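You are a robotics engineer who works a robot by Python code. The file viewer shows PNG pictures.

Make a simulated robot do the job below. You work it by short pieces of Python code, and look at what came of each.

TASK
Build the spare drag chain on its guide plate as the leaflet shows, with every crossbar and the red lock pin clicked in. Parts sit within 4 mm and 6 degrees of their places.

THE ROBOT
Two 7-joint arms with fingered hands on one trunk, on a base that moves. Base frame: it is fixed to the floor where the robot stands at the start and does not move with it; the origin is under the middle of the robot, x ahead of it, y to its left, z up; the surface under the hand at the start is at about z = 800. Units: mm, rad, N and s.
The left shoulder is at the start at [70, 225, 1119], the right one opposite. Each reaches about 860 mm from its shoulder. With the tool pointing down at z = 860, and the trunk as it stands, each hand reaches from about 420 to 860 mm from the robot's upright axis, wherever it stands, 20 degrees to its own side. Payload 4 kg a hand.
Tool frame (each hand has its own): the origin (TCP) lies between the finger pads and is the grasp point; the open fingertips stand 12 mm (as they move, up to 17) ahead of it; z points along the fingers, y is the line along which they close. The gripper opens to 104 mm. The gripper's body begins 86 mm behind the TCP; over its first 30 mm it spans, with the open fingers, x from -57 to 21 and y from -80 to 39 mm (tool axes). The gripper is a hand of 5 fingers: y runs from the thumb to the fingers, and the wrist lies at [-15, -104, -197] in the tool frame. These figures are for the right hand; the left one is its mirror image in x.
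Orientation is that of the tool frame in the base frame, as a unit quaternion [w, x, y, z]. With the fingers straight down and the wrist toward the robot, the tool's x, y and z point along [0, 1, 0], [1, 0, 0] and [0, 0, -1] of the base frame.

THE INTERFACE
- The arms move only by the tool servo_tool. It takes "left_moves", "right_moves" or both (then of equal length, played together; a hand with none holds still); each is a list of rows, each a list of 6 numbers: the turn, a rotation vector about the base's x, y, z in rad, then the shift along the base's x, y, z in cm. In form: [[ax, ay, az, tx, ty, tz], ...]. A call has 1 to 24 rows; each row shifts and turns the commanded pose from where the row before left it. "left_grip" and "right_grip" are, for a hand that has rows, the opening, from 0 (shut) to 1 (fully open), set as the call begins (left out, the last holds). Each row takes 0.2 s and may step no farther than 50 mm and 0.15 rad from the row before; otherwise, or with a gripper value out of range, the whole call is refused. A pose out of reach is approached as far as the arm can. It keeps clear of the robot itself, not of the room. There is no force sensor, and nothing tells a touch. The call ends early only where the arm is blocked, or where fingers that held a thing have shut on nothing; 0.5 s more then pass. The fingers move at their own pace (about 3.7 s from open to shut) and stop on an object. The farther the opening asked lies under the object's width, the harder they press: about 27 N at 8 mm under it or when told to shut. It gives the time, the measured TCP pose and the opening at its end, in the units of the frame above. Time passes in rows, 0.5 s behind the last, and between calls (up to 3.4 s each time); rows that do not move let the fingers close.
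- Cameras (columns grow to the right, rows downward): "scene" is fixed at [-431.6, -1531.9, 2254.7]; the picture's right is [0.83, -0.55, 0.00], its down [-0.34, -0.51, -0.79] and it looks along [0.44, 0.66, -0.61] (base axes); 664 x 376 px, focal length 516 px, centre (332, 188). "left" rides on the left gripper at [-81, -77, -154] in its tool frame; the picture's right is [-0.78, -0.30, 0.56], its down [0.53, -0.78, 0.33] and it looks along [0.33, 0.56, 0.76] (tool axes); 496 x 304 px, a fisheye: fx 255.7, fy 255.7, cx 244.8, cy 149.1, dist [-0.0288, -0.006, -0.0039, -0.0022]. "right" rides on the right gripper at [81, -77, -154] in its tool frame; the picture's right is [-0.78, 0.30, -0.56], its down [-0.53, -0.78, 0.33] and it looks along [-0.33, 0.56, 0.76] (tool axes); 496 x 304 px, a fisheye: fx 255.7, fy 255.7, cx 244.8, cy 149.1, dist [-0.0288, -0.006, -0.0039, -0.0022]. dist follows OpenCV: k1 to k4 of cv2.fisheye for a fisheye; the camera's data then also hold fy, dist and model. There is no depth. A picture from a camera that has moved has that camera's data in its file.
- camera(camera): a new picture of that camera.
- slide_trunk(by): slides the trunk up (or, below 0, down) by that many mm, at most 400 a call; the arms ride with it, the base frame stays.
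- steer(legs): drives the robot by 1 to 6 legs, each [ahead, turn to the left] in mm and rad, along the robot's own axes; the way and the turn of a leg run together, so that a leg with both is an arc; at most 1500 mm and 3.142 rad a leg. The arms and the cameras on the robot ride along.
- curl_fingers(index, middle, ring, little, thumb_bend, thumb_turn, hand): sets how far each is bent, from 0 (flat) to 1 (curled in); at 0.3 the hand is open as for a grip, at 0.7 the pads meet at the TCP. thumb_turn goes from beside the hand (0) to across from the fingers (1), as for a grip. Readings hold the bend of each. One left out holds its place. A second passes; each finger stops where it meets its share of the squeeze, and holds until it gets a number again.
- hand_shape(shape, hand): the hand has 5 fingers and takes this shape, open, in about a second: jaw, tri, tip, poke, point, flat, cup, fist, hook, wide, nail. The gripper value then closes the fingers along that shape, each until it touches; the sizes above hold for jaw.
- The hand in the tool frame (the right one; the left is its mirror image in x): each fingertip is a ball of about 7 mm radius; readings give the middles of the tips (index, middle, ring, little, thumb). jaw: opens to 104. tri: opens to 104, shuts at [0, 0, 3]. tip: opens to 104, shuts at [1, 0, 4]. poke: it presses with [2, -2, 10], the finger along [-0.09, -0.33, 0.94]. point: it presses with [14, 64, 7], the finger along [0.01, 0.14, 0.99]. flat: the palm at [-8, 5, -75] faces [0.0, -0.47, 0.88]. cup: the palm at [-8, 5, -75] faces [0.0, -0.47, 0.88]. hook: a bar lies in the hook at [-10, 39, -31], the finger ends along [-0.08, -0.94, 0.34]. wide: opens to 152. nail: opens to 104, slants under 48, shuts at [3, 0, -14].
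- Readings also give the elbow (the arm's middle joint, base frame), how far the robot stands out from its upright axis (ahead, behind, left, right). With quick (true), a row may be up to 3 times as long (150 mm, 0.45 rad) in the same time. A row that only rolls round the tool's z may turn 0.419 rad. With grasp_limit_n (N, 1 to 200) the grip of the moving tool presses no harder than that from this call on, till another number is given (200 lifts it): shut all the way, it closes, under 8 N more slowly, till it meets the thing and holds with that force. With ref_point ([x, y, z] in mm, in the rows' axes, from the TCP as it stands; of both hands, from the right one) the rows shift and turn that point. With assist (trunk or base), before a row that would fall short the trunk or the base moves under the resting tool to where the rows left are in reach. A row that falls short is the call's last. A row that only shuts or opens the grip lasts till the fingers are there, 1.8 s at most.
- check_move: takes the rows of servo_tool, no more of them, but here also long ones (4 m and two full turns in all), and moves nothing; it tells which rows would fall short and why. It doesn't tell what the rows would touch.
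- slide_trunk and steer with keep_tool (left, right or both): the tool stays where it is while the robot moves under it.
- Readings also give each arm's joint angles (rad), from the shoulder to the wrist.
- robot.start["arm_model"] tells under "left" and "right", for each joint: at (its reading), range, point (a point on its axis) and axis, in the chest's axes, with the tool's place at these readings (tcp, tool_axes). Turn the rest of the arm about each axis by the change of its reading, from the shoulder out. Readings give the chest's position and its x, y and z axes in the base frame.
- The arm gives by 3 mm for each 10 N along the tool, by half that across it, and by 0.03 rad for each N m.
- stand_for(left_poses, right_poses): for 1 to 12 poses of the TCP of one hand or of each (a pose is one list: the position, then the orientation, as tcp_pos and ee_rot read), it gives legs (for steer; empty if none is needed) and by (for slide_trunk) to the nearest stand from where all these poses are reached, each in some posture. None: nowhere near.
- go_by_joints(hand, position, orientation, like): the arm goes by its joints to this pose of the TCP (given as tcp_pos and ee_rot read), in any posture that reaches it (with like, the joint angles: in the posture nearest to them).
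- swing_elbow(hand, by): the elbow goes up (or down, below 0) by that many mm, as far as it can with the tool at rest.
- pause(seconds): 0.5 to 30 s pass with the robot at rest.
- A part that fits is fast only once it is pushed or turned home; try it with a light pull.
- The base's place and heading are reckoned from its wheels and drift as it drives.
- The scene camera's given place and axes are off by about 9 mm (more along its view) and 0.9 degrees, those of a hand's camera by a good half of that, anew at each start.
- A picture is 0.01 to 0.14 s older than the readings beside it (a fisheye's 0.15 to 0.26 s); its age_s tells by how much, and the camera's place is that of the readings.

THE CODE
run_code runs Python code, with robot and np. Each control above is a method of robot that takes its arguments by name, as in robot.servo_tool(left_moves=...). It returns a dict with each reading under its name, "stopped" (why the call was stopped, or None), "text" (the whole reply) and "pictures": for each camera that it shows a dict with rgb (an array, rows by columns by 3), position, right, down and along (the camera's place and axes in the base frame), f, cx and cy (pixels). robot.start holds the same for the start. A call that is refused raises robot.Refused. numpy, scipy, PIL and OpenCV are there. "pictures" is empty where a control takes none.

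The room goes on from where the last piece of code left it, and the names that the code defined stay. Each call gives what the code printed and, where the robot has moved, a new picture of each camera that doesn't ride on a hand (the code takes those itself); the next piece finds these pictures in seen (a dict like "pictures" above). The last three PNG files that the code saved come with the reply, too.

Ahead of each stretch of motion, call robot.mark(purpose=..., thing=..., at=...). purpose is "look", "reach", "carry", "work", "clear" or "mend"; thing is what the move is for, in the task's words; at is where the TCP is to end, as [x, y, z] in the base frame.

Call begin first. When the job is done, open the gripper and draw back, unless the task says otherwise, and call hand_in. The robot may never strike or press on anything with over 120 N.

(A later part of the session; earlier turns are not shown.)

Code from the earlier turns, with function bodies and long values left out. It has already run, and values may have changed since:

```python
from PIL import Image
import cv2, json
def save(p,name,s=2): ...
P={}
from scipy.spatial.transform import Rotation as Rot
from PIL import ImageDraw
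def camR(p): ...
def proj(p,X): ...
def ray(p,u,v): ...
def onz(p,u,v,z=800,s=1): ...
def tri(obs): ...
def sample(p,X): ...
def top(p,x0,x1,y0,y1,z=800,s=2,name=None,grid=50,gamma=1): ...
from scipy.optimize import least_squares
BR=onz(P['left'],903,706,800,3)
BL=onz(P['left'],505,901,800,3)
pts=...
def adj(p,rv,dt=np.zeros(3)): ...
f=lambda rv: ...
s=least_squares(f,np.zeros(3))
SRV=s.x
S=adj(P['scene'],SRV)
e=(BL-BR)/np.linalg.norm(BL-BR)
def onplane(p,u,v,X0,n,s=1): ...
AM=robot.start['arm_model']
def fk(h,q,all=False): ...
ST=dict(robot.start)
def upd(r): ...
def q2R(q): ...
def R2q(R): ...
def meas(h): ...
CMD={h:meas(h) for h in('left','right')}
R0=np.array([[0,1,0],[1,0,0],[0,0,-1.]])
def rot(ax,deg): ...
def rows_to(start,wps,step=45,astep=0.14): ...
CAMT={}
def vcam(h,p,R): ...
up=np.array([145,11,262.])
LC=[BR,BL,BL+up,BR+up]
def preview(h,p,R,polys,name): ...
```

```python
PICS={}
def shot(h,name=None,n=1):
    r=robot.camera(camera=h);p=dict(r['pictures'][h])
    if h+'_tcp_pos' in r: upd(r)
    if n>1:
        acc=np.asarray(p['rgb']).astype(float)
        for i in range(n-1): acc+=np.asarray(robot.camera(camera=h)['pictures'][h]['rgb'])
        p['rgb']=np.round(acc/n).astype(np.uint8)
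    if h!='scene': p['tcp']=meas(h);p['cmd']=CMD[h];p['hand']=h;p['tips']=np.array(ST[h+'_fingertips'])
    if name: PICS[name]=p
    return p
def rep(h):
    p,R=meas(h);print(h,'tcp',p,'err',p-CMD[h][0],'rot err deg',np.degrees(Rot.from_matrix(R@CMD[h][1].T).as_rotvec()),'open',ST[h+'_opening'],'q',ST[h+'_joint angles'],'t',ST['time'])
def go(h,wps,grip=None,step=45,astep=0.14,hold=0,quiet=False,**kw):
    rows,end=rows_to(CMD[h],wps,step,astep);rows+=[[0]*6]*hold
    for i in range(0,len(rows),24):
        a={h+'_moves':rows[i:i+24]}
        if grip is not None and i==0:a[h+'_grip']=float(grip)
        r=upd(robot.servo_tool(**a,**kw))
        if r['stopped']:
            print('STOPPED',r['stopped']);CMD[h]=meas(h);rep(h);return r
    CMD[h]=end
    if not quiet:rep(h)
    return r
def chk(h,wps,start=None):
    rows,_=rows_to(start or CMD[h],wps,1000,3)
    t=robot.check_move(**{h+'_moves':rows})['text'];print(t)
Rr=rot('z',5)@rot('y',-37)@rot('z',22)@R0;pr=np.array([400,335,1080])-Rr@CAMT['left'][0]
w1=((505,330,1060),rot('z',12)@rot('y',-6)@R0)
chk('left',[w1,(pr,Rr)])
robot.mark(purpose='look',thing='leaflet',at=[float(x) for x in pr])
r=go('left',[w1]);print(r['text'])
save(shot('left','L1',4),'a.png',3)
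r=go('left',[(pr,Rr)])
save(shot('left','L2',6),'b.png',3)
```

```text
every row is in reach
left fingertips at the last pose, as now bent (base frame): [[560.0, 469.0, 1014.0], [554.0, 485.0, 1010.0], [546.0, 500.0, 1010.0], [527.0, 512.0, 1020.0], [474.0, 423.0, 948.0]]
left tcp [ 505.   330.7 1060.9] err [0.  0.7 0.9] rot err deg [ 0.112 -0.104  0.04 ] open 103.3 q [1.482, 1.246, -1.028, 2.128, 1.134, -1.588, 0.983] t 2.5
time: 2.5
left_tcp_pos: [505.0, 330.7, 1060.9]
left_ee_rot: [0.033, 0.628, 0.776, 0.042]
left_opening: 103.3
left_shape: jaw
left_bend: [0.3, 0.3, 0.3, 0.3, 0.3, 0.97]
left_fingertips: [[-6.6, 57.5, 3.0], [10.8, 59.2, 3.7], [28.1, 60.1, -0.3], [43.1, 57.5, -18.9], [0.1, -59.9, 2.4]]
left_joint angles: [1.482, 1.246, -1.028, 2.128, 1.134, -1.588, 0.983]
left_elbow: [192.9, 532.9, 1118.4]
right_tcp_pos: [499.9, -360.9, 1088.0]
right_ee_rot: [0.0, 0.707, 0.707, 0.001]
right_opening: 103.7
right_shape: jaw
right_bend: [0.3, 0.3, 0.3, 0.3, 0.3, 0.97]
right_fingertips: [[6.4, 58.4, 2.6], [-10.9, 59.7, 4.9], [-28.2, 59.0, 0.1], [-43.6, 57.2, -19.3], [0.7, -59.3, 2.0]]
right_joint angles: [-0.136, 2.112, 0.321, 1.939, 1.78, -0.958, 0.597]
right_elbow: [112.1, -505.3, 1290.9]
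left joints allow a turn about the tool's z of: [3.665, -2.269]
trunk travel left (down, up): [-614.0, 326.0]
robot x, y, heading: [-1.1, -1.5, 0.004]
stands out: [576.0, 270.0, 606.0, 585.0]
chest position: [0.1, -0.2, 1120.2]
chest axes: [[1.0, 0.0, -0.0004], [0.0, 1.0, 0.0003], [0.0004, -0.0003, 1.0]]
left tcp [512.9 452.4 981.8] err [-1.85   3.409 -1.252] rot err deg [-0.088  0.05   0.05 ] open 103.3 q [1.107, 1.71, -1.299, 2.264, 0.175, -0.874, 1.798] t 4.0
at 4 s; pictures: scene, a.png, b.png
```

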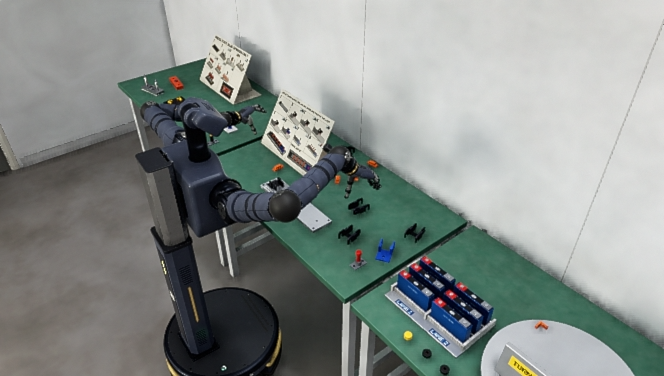

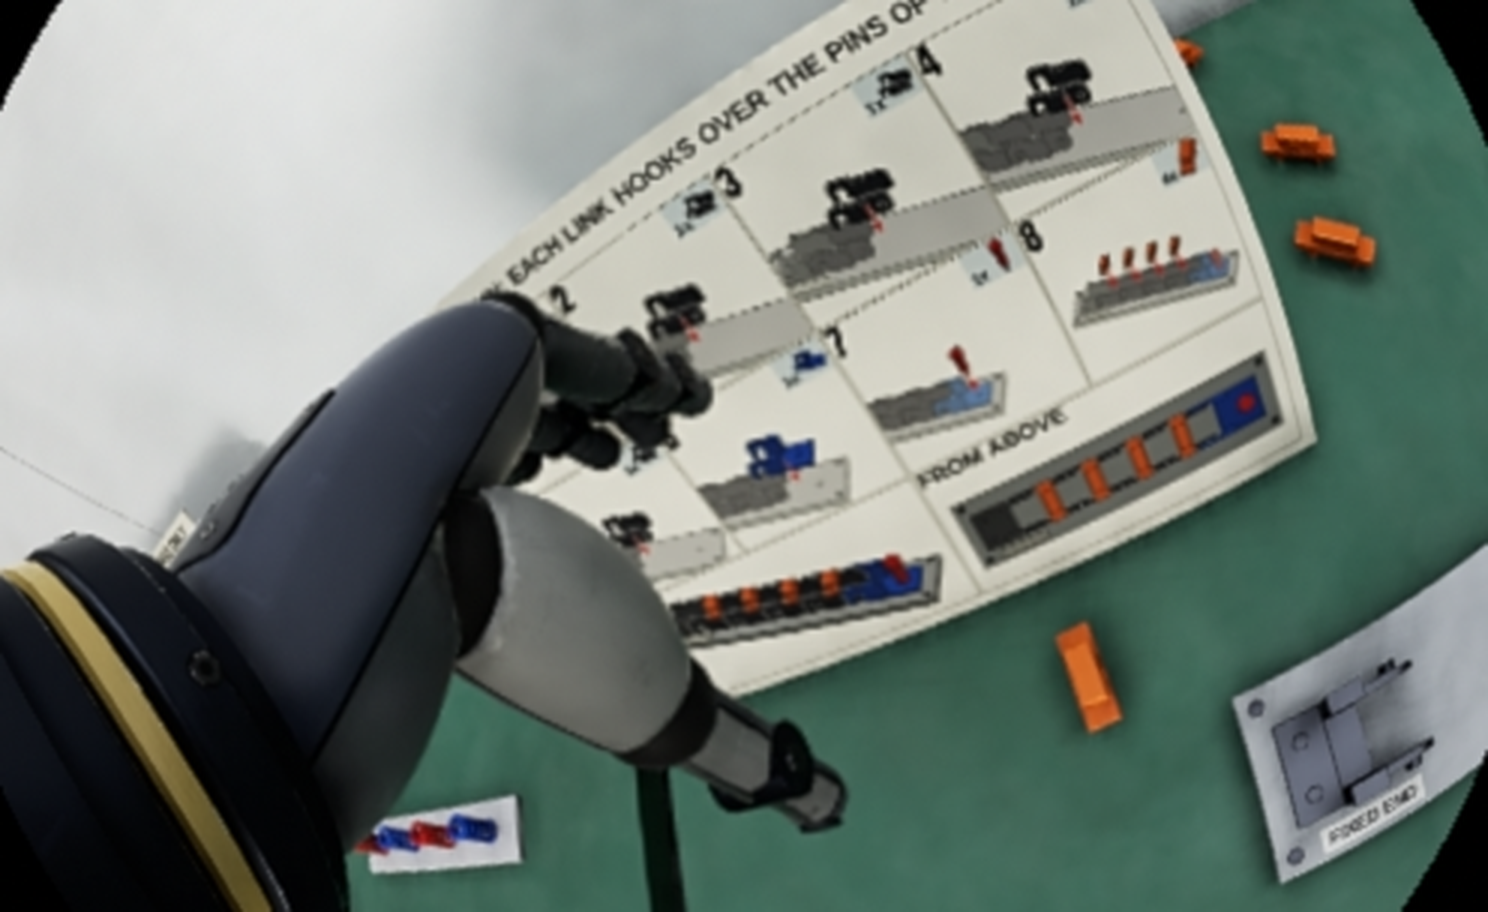

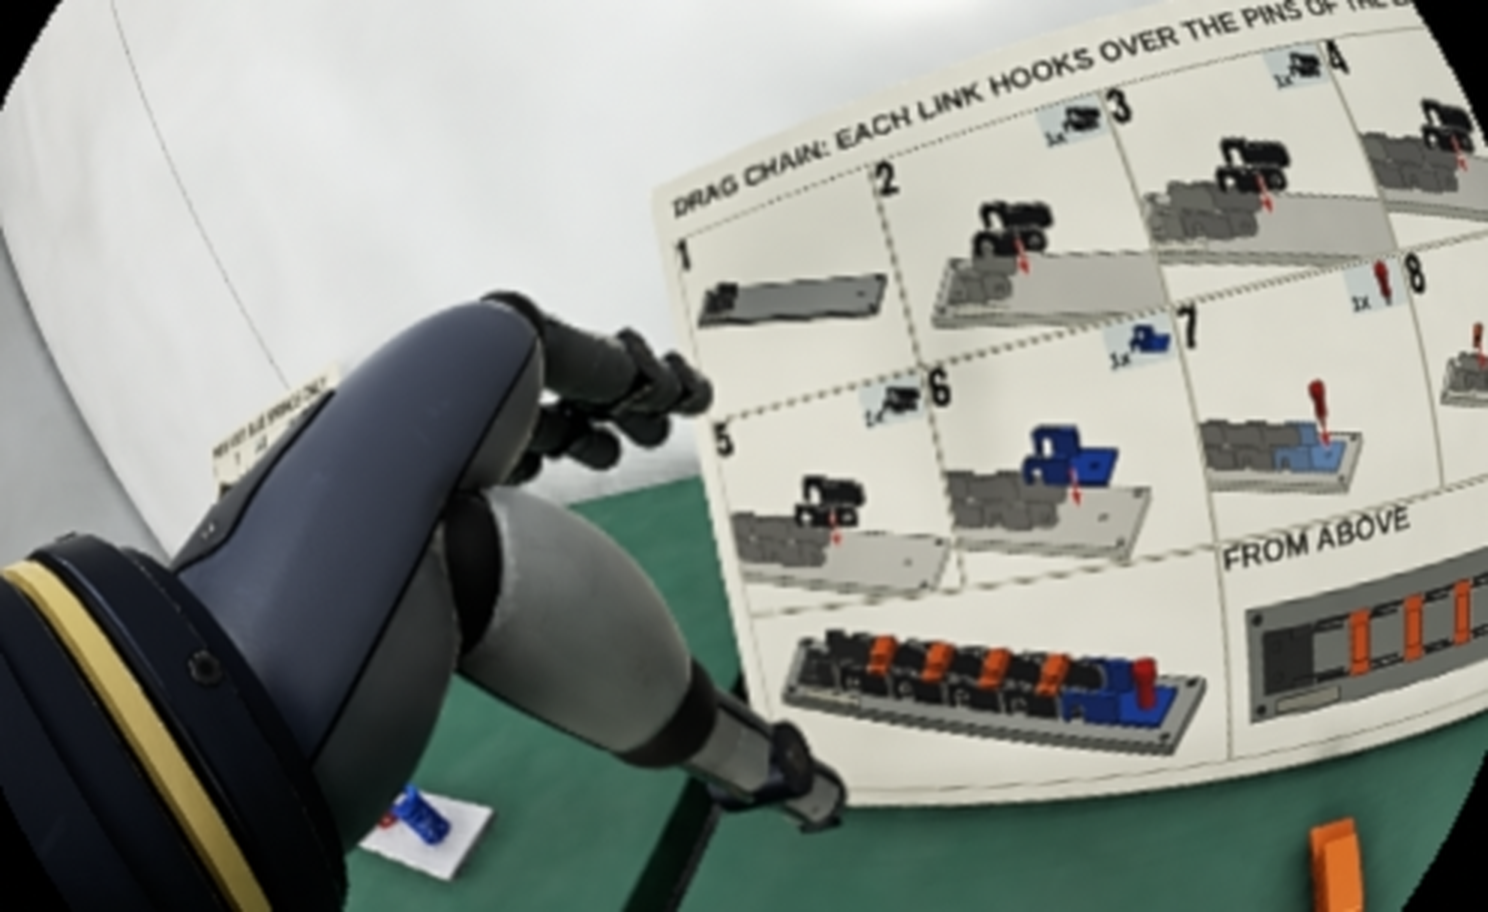

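```python
def crop(p,u0,v0,u1,v1,s=3,z=8,gamma=1,name=None):
    a=np.asarray(p['rgb']).astype(np.uint8)
    if gamma!=1:a=(255*(a/255.)**gamma).astype(np.uint8)
    im=Image.fromarray(a).resize((int((u1-u0)/s*z),int((v1-v0)/s*z)),Image.BICUBIC,box=(u0/s,v0/s,u1/s,v1/s))
    if name:im.save(name)
    return im
crop(PICS['L2'],870,60,1410,570,z=7,gamma=.6,name='a.png')
crop(PICS['L2'],750,510,1488,780,z=8,gamma=.6,name='b.png')
top(PICS['L1'],330,560,60,340,z=810,s=5,name='c.png',grid=20,gamma=.7)
rep('left')
```

```text
left tcp [512.9 452.4 981.8] err [-1.85   3.409 -1.252] rot err deg [-0.088  0.05   0.05 ] open 103.3 q [1.107, 1.71, -1.299, 2.264, 0.175, -0.874, 1.798] t 4.0
at 4 s; pictures: a.png, b.png, c.png
```

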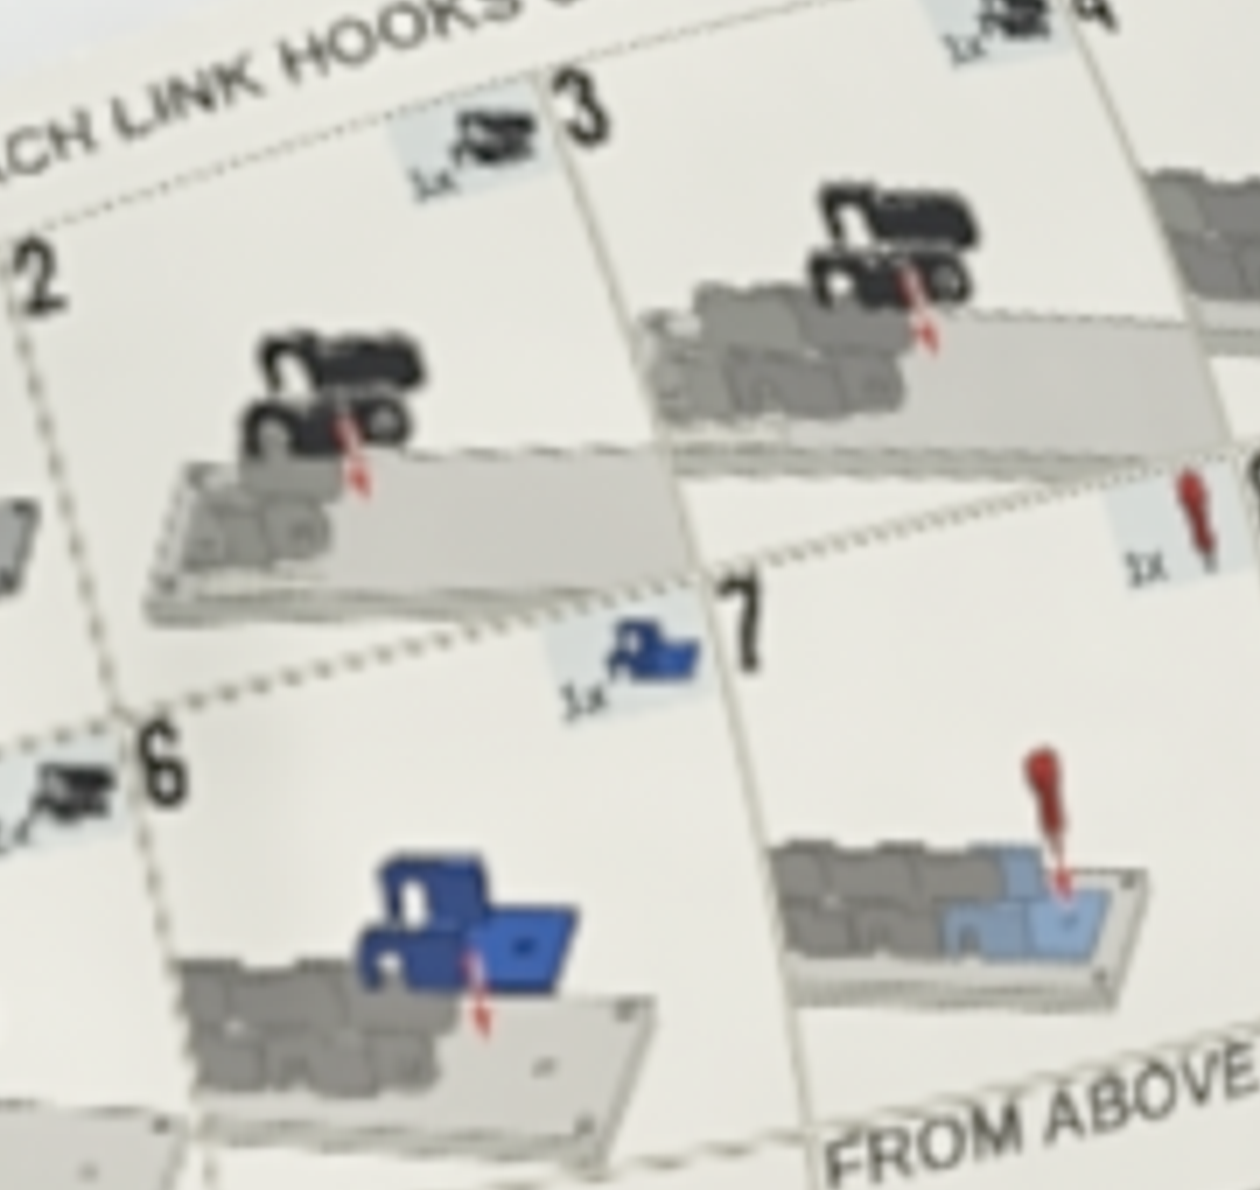

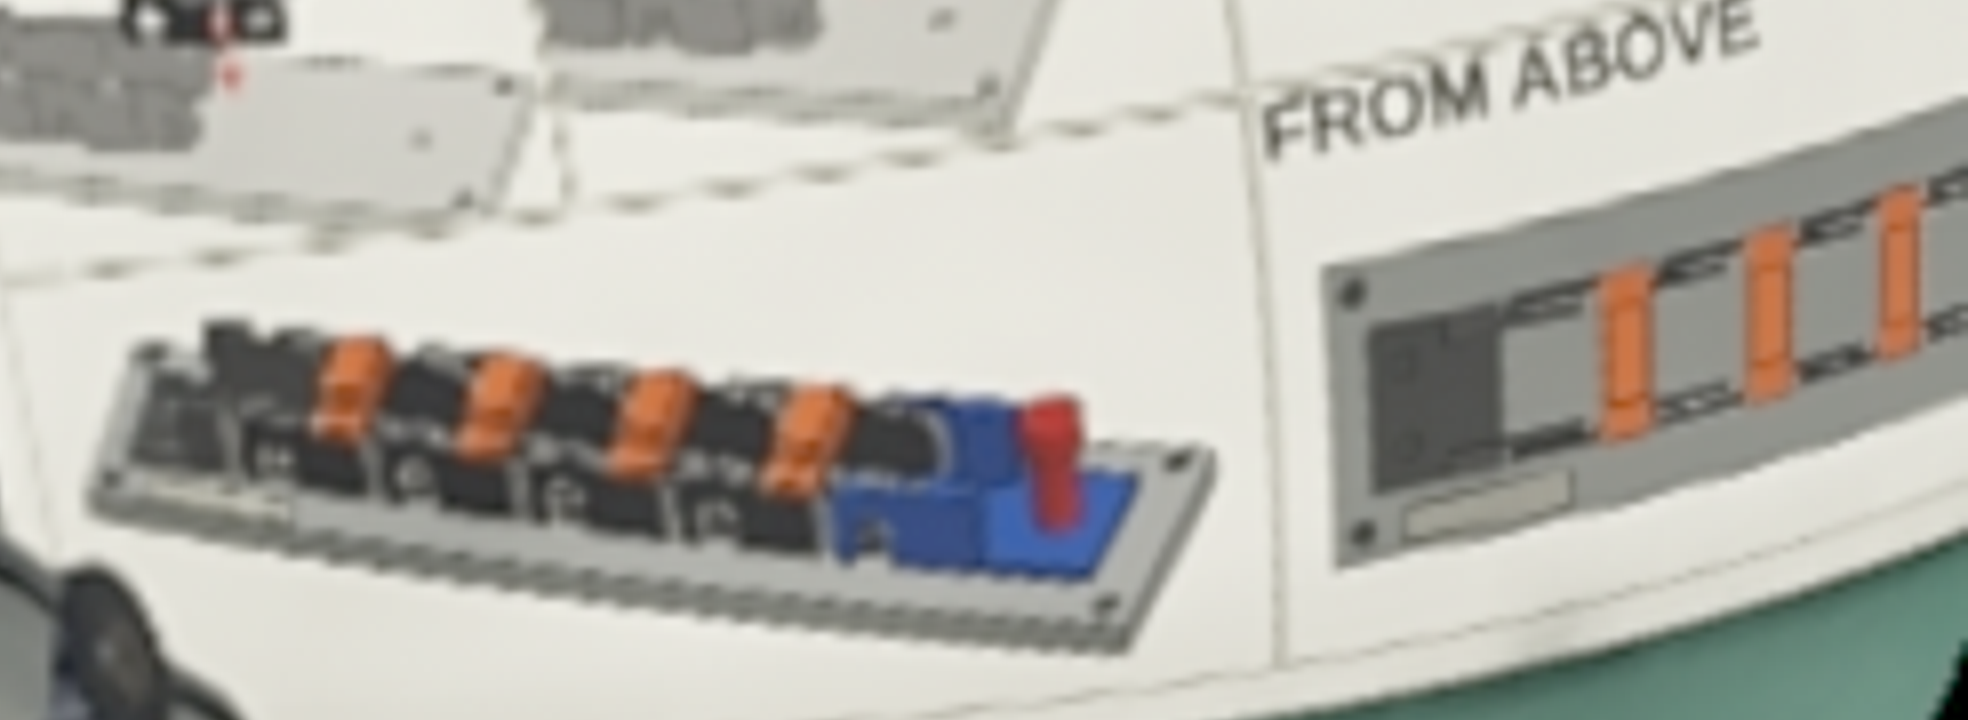

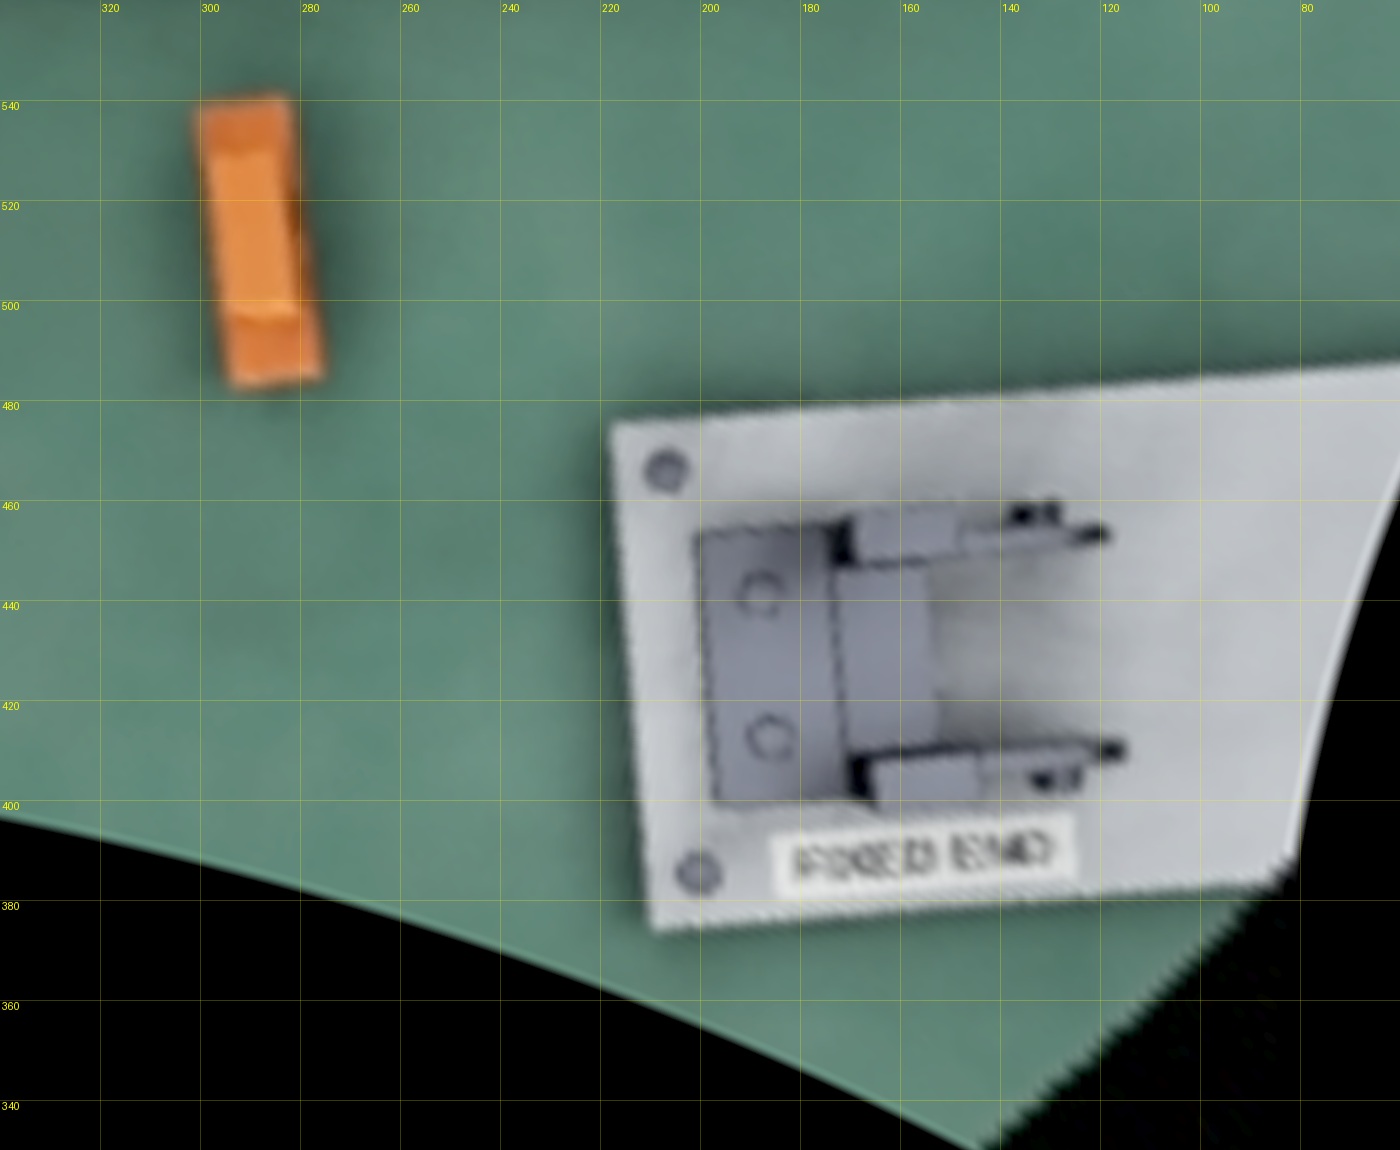

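```python
for h in('left','right'):
    P[h]=dict(P[h]);P[h]['hand']=h;P[h]['tcp']=(np.array(robot.start[h+'_tcp_pos']),q2R(robot.start[h+'_ee_rot']))
PICS['L0']=P['left'];PICS['R0']=P['right']
shot('right','R0b',6)
for k,p in PICS.items():
    t,R=p['tcp'];print(k,t,R.T@(p['position']-t),np.degrees(Rot.from_matrix((camR(p)@R)@CAMT[p['hand']][1].T).as_rotvec()))
print(robot.camera(camera='right').keys())
print(ST['right_ee_rot'],ST['left_ee_rot'])
a=[np.asarray(robot.camera(camera='right')['pictures']['right']['rgb']).astype(float) for i in range(2)];print('noise',np.std(a[0]-a[1]))
def Y(d):return rot('z',d)@R0
chk('right',[((515,-292,900),Y(102)),((515,-292,822),None),((515,-292,880),None),((430,105,880),Y(4)),((430,105,830),None)])
chk('right',[((655,-168,900),Y(-90)),((655,-168,822),None),((655,-168,880),None),((430,50,880),Y(4)),((430,50,830),None)])
for nm,p,R in [('C',(745,-440,822),Y(103)),('D',(835,215,822),Y(70)),('blue',(580,-450,822),Y(-55)),('bar',(905,60,822),Y(15))]:
    print(nm,robot.stand_for(right_poses=[list(p)+R2q(R)])['text'])
```

```text
L1 [ 505.   330.7 1060.9] [ -82.004  -77.485 -153.369] [-0.105 -0.015 -0.035]
L2 [512.9 452.4 981.8] [ -82.675  -77.558 -154.336] [-0.118  0.038  0.051]
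L0 [ 567.2   48.5 1118.5] [ -80.7  -76.7 -152.2] [ 0. -0.  0.]
R0 [ 499.6 -360.7 1088.4] [  82.817  -76.483 -153.591] [-0. -0.  0.]
R0b [ 499.5 -360.4 1088.3] [  82.717  -76.483 -153.591] [ 0.014  0.011 -0.01 ]
dict_keys(['stopped', 'text', 'taken', 'pictures'])
[0.0, 0.707, 0.707, 0.001] [0.255, 0.495, 0.809, 0.188]
noise 6.040550058093429
right hand would fall short: row 4, 5 (row 4: joint 1, 2 at its end (1 is at the shoulder); short by 151.0 mm and 0.646 rad; another posture of the arm reaches the last pose; with assist the robot looks for a place from which the rows are in reach)
right fingertips at the last pose, as now bent (base frame): [[488.0, 114.0, 826.0], [490.0, 97.0, 826.0], [491.0, 80.0, 830.0], [490.0, 65.0, 849.0], [371.0, 100.0, 828.0]]
right hand would fall short: row 1, 2, 3, 4, 5 (row 1: joint 1, 2 at its end (1 is at the shoulder); short by 111.0 mm and 0.576 rad; another posture of the arm reaches the last pose; with assist the robot looks for a place from which the rows are in reach)
right fingertips at the last pose, as now bent (base frame): [[488.0, 59.0, 826.0], [490.0, 42.0, 826.0], [491.0, 25.0, 830.0], [490.0, 10.0, 849.0], [371.0, 45.0, 828.0]]
C legs: [[0.0, -0.244], [309.2, 0.0], [0.0, 0.244]]
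by: 0.0
D legs: [[0.0, 0.588], [270.4, 0.0], [0.0, -0.326]]
by: 0.0
blue legs: []
by: 0.0
bar legs: [[0.0, 0.321], [237.2, 0.0], [0.0, -0.059]]
by: 0.0
at 4 s; pictures: scene
```

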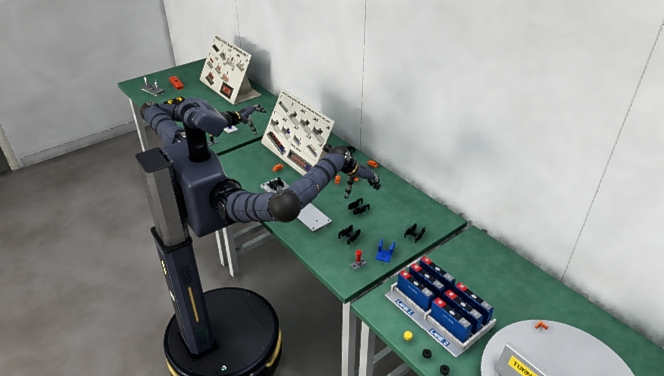

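```python
def _rod(a,t):
    K=np.array([[0,-a[2],a[1]],[a[2],0,-a[0]],[-a[1],a[0],0]]);return np.eye(3)+np.sin(t)*K+(1-np.cos(t))*K@K
AMn={h:{k:np.array(v,float) for k,v in AM[h].items()} for h in AM}
def fkj(h,q):
    m=AMn[h];R=np.eye(3);t=np.zeros(3);ps=[];ax=[]
    for i in range(7):
        p=m['point'][i];ps.append(R@p+t);ax.append(R@m['axis'][i])
        Ri=_rod(m['axis'][i],q[i]-m['at'][i]);t=R@(p-Ri@p)+t;R=R@Ri
    T=R@m['tcp']+t;ps=np.array(ps);ax=np.array(ax)
    J=np.r_[np.cross(ax,T-ps).T/300,ax.T]
    return T,R@m['tool_axes'].T,J,ps
def ik(h,p,R,chest,q0,it=80,cen=0.3):
    m=AMn[h];lo,hi=m['range'].T;q=np.array(q0,float);p=np.array(p,float)-chest
    for i in range(it):
        T,Rt,J,ps=fkj(h,q);e=np.r_[(p-T)/300,Rot.from_matrix(R@Rt.T).as_rotvec()]
        Jp=J.T@np.linalg.inv(J@J.T+1e-3*np.eye(6));dq=Jp@e
        if i<it-10:
            g=np.exp(-(q-lo)/.4)-np.exp(-(hi-q)/.4);dq+=cen*(np.eye(7)-Jp@J)@g
        dq*=min(1,.3/(np.abs(dq).max()+1e-9));q=np.clip(q+dq,lo,hi)
    return q,np.linalg.norm(e)*300,np.minimum(q-lo,hi-q).min(),ps[3]+chest,ps[5]+chest
def best(h,p,R,chest):
    sg=1 if h=='right' else -1;out=[]
    for q0 in([.8,.8,.6*sg,1.7,1.,-1.2,.6],ST[h+'_joint angles'],[1.2,.3,-.6,1.6,1.,-1.6,.8]):
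        o=ik(h,p,R,np.array(chest,float),q0);out.append(o)
    o=max(out,key=lambda o:o[2]-o[1]);return o
for cx_,cz in[(0,1120),(0,1250),(0,1350),(120,1350),(120,1440)]:
    print('chest',cx_,cz)
    for nm,p,R in[('B',(515,-292,822),Y(102)),('A',(655,-168,822),Y(-90)),('P1',(430,105,830),Y(4)),('P4',(442,-60,830),Y(4)),('blue',(580,-450,822),Y(-55))]:
        o=best('right',p,R,(cx_,0,cz));print('  ',nm,o[0],'err %.0f marg %.2f'%o[1:3],o[3].round())
```

```text
chest 0 1120
   B [ 1.106  0.961 -1.169  1.379  1.956 -1.445 -1.465] err 0 marg 0.56 [ 256. -485. 1036.]
   A [ 1.477  0.125 -1.772  0.837  1.16  -1.782  2.286] err 0 marg 0.22 [ 398. -247. 1085.]
   P1 [ 1.464  0.029 -1.774  1.874  0.779 -1.576  1.851] err 0 marg 0.43 [ 398. -215. 1081.]
   P4 [ 1.324  0.59  -1.658  2.229  0.624 -1.54   1.613] err 0 marg 0.28 [ 346. -392. 1049.]
   blue [ 1.058  1.064 -1.177  1.607  0.683 -1.462  1.515] err 0 marg 0.54 [ 227. -505. 1040.]
chest 0 1250
   B [ 0.862  0.812 -1.082  1.147  1.829 -1.344 -1.673] err 0 marg 0.66 [ 258. -452. 1101.]
   A [ 1.107 -0.089 -1.141  0.382  0.397 -1.615  2.087] err 0 marg 0.31 [ 366. -178. 1111.]
   P1 [ 0.724  0.06  -1.435  1.674  0.093 -1.583  1.384] err 0 marg 0.42 [ 291. -225. 1004.]
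   P4 [ 0.615  0.538 -1.271  2.01   0.135 -1.444  1.245] err 0 marg 0.50 [ 244. -378. 1014.]
   blue [ 0.683  0.88  -0.924  1.393  0.417 -1.286  1.497] err 0 marg 0.72 [ 220. -469. 1085.]
chest 0 1350
   B [ 0.753  0.599 -0.976  0.777  1.719 -1.318 -1.921] err 0 marg 0.69 [ 271. -397. 1152.]
   A [ 1.027 -0.227 -0.906  0.035  0.099 -1.321  2.103] err 39 marg 0.00 [ 340. -172. 1166.]
   P1 [ 0.487  0.014 -1.332  1.404 -0.145 -1.314  1.305] err 0 marg 0.42 [ 228. -210. 1060.]
   P4 [ 0.389  0.453 -1.176  1.739 -0.06  -1.188  1.181] err 0 marg 0.77 [ 193. -353. 1071.]
   blue [ 0.562  0.682 -0.821  1.087  0.237 -1.073  1.473] err 0 marg 0.93 [ 223. -422. 1133.]
chest 120 1350
   B [ 0.436  0.922 -0.945  1.389  1.734 -1.116 -1.722] err 0 marg 0.89 [ 290. -478. 1163.]
   A [ 0.523 -0.025 -0.584  0.995 -0.307 -1.77   2.045] err 0 marg 0.24 [ 369. -206. 1073.]
   P1 [ 0.098  0.018 -1.248  1.638 -0.502 -1.409  1.21 ] err 0 marg 0.42 [ 228. -212. 1022.]
   P4 [-0.052  0.444 -1.011  1.987 -0.376 -1.242  1.087] err 0 marg 0.53 [ 185. -351. 1045.]
   blue [ 0.201  0.925 -0.731  1.565  0.181 -1.166  1.685] err 0 marg 0.84 [ 246. -480. 1148.]
chest 120 1440
   B [ 0.399  0.7   -0.899  1.012  1.689 -1.109 -1.964] err 0 marg 0.90 [ 303. -425. 1203.]
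   A [ 0.716 -0.118 -0.947  0.354  0.035 -1.368  2.282] err 0 marg 0.28 [ 412. -170. 1202.]
   P1 [ 0.129 -0.011 -1.304  1.306 -0.53  -1.178  1.41 ] err 0 marg 0.39 [ 237. -202. 1114.]
   P4 [ 0.047  0.429 -1.168  1.661 -0.44  -1.043  1.336] err 0 marg 0.83 [ 212. -345. 1133.]
   blue [ 0.189  0.708 -0.697  1.218  0.019 -0.956  1.666] err 0 marg 1.05 [ 254. -430. 1189.]
at 4 s; pictures: none, as the robot has not moved
```

```python
p1=[520,-315,1000];R1=Y(45)
o=best('right',p1,R1,(0,0,1120));print(o)
robot.mark(purpose='reach',thing='first chain link',at=[515,-292,822])
r=upd(robot.go_by_joints(hand='right',position=p1,orientation=R2q(R1),like=[float(x) for x in o[0]]));print(r['stopped'])
CMD['right']=(np.array(p1,float),R1);rep('right');rep('left')
save(shot('right','R1',8),'a.png',3)
crop(shot('scene','S1',8),700,330,1420,850,z=6,name='b.png',gamma=.8)
```

```text
(array([ 1.258,  1.223, -0.942,  1.791,  1.697, -1.293, -0.25 ]), np.float64(9.927644874653968e-14), np.float64(0.7145973376210382), array([ 195.041, -529.598, 1092.1  ]), array([ 456.751, -399.481, 1197.216]))
None
right tcp [ 520.3 -315.4  999.2] err [ 0.3 -0.4 -0.8] rot err deg [0.299 0.124 0.227] open 103.7 q [1.21, 1.21, -0.88, 1.789, 1.686, -1.312, -0.251] t 7.1
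left tcp [512.9 452.6 981.6] err [-1.85   3.609 -1.452] rot err deg [-0.082  0.15   0.221] open 103.3 q [1.176, 1.707, -1.365, 2.264, 0.178, -0.88, 1.784] t 7.1
at 7 s; pictures: scene, a.png, b.png
```

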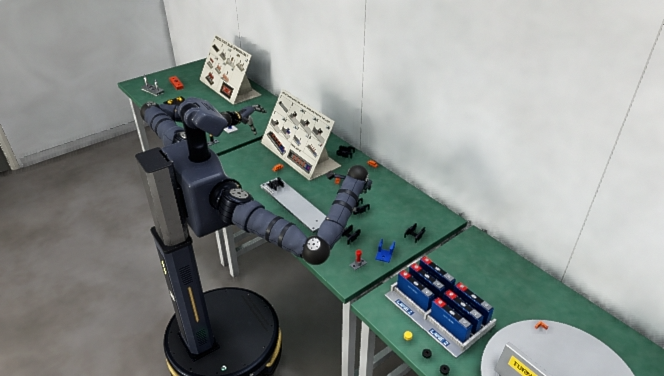

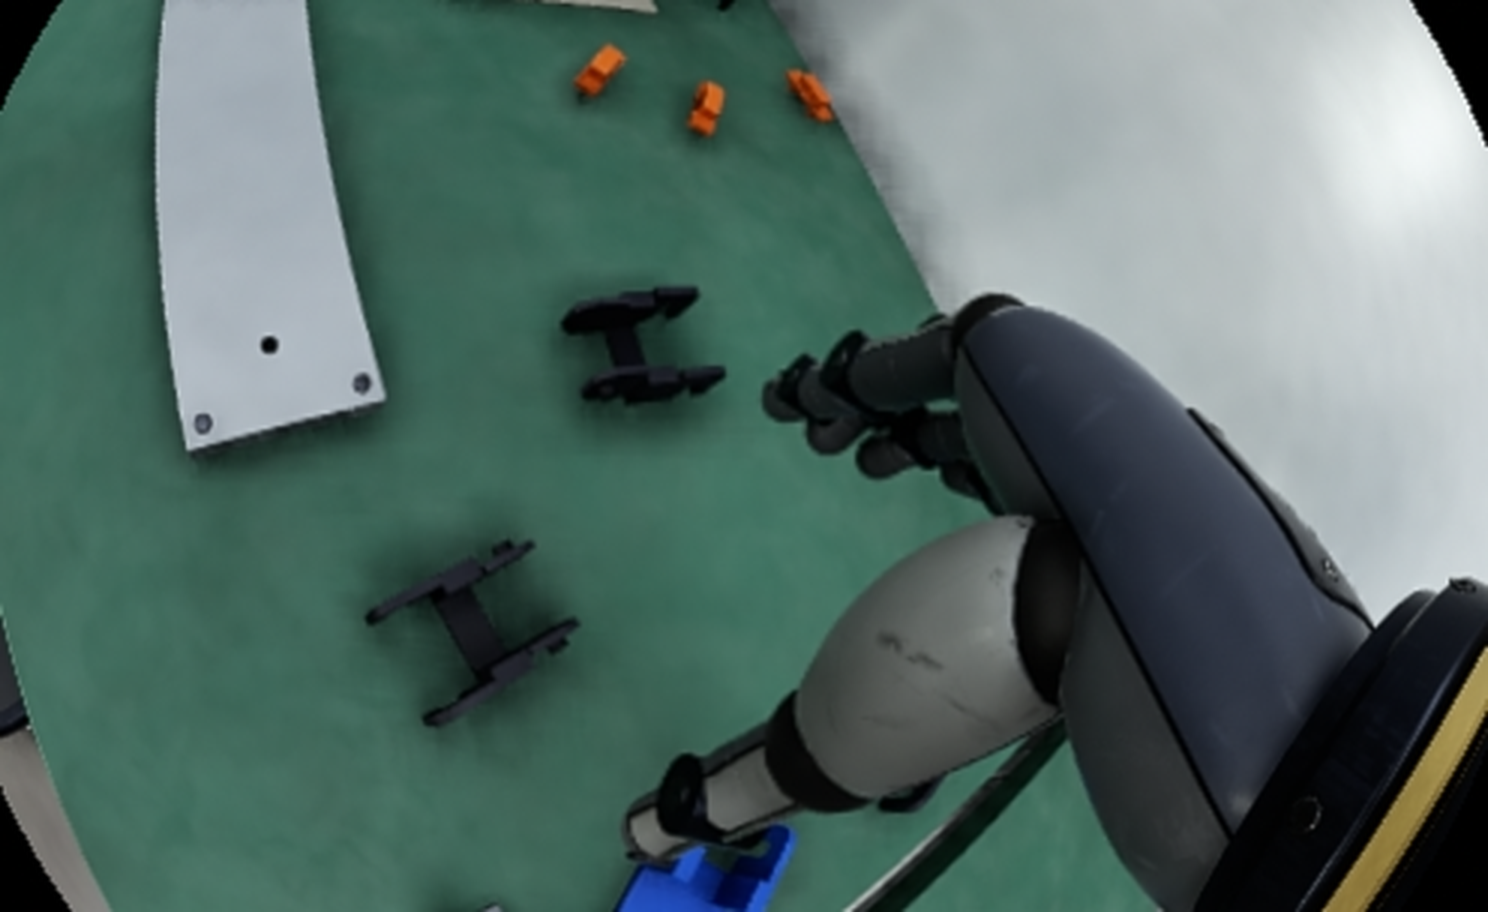

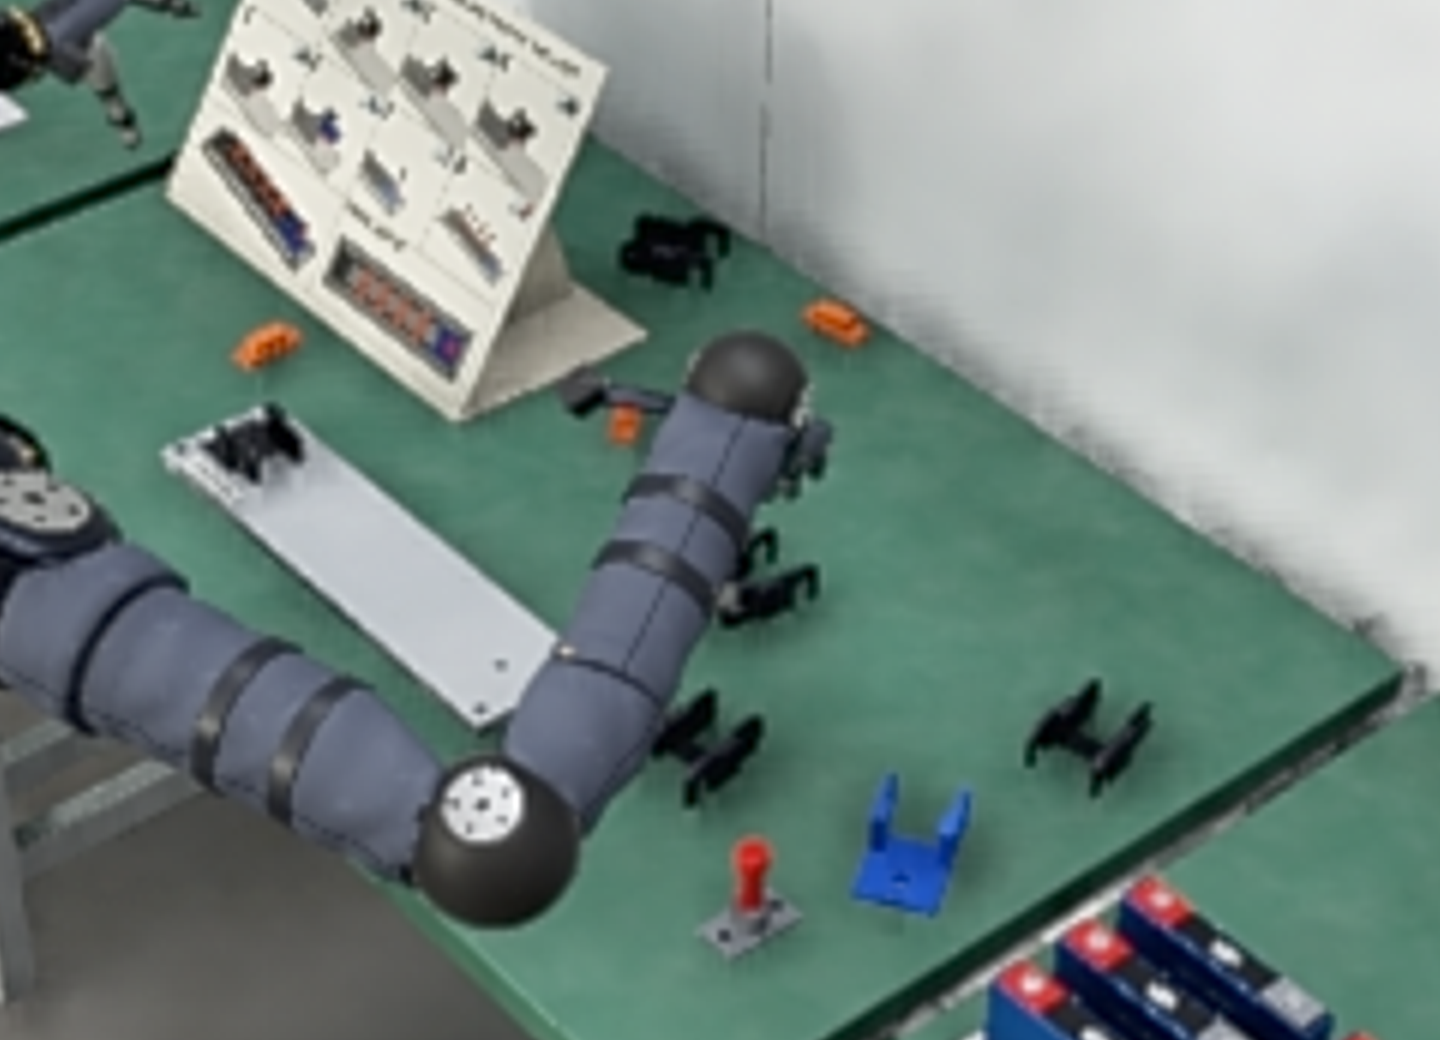

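```python
r=upd(robot.hand_shape(shape='tri',hand='right'));print(r['right_fingertips'],r['right_opening'],r['right_bend'])
go('right',[((516,-302,945),Y(75))],grip=0.78)
save(shot('right','R2',8),'a.png',3);print(ST['right_fingertips'])
go('right',[((512,-291,885),Y(102))])
save(shot('right','R3',8),'b.png',3);print(ST['right_fingertips'])
```

```text
[[8.7, 57.9, 3.5], [-9.2, 58.8, 4.1], [-25.5, -8.1, -49.9], [-37.5, -8.6, -54.6], [0.7, -59.3, 2.0]] 102.0 [0.31, 0.3, 0.92, 0.92, 0.3, 0.97]
right tcp [ 516.  -302.2  944.3] err [ 0.  -0.2 -0.7] rot err deg [ 0.212 -0.144  0.053] open 81.1 q [1.112, 1.1, -0.88, 1.62, 1.869, -1.422, -0.855] t 9.3
[[9.3, 48.0, 3.5], [-9.3, 46.9, 4.7], [-24.7, -6.7, -55.8], [-35.2, -8.1, -61.8], [0.6, -48.7, 3.2]]
right tcp [ 511.3 -291.6  884.2] err [-0.7 -0.6 -0.8] rot err deg [ 0.252 -0.204  0.288] open 81.1 q [1.094, 0.955, -0.958, 1.44, 1.913, -1.606, -1.342] t 10.7
[[9.3, 48.0, 3.5], [-9.3, 46.9, 4.7], [-24.7, -6.7, -55.8], [-35.2, -8.1, -61.8], [0.6, -48.7, 3.2]]
at 11 s; pictures: scene, a.png, b.png
```

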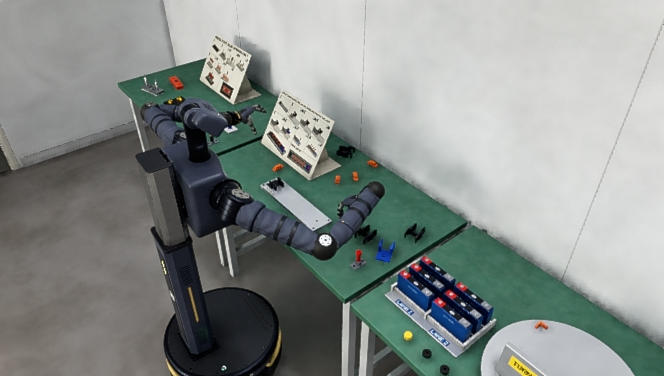

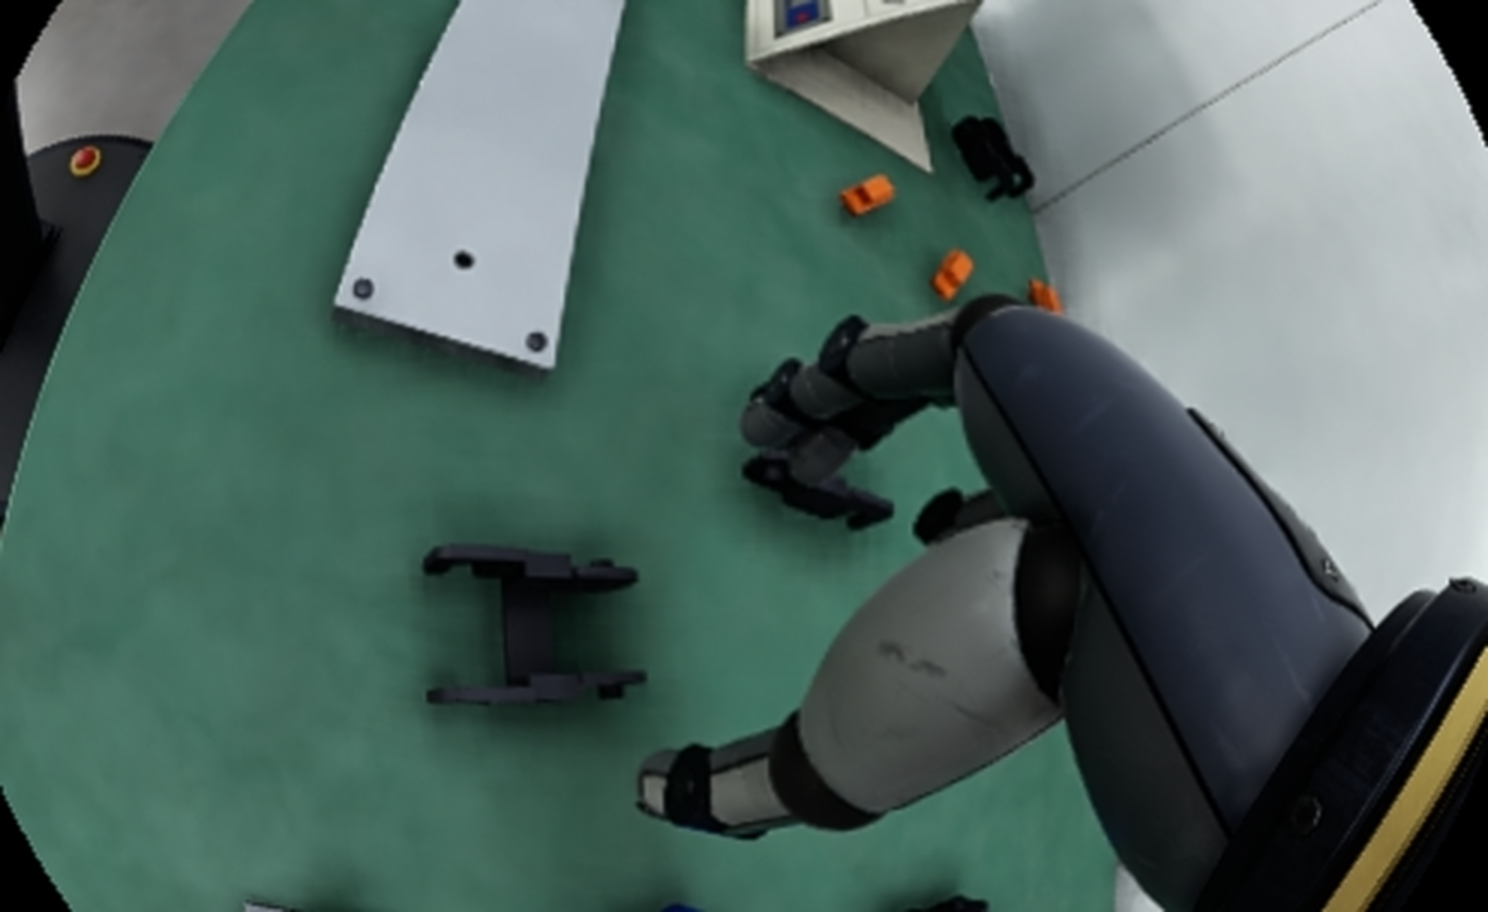

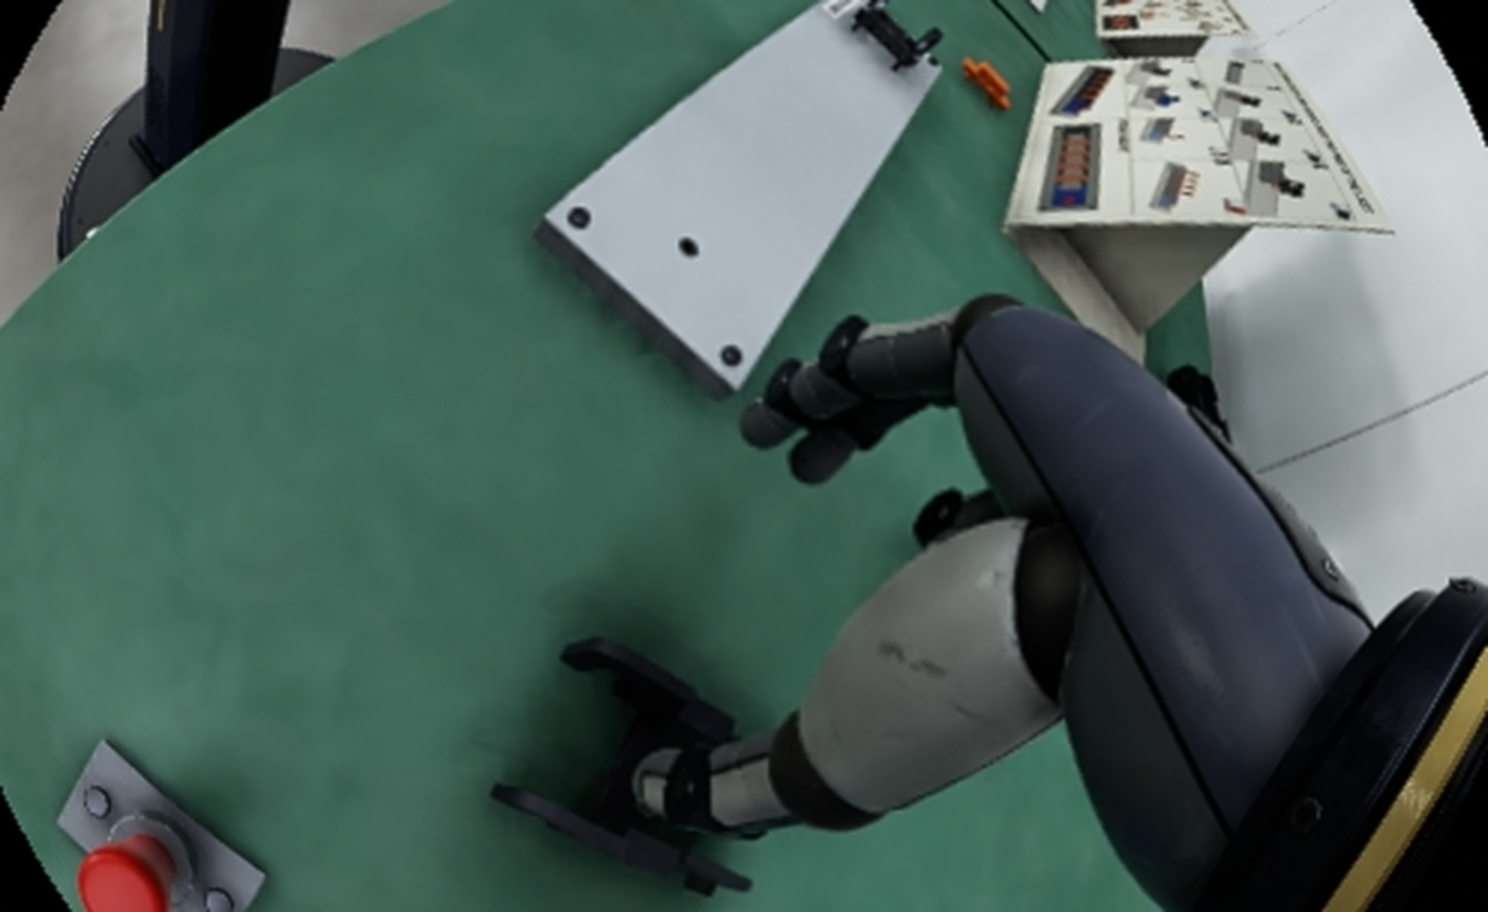

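```python
def mosaic(ims,name,cols=2):
    w=max(i.width for i in ims);h=max(i.height for i in ims);rows=(len(ims)+cols-1)//cols
    M=Image.new('RGB',(w*cols,h*rows))
    for k,i in enumerate(ims):M.paste(i,((k%cols)*w,(k//cols)*h))
    M.save(name)
mosaic([crop(PICS['R1'],340,520,610,745,z=10,gamma=.5),crop(PICS['R2'],400,510,670,735,z=10,gamma=.5),crop(PICS['R1'],540,260,750,435,z=12.8,gamma=.5),crop(PICS['R0b'],225,205,435,380,z=12.8,gamma=.5)],'a.png')
crop(PICS['R3'],460,600,820,912,z=10,gamma=.45,name='b.png')
mosaic([crop(PICS['L0'],1310,40,1470,175,z=16,gamma=.5),crop(PICS['R3'],820,0,1030,130,z=12,gamma=.5),crop(PICS['R2'],920,90,1070,225,z=16,gamma=.5),crop(PICS['R0b'],630,345,800,500,z=14,gamma=.5)],'c.png')
```

```text
at 11 s; pictures: a.png, b.png, c.png
```

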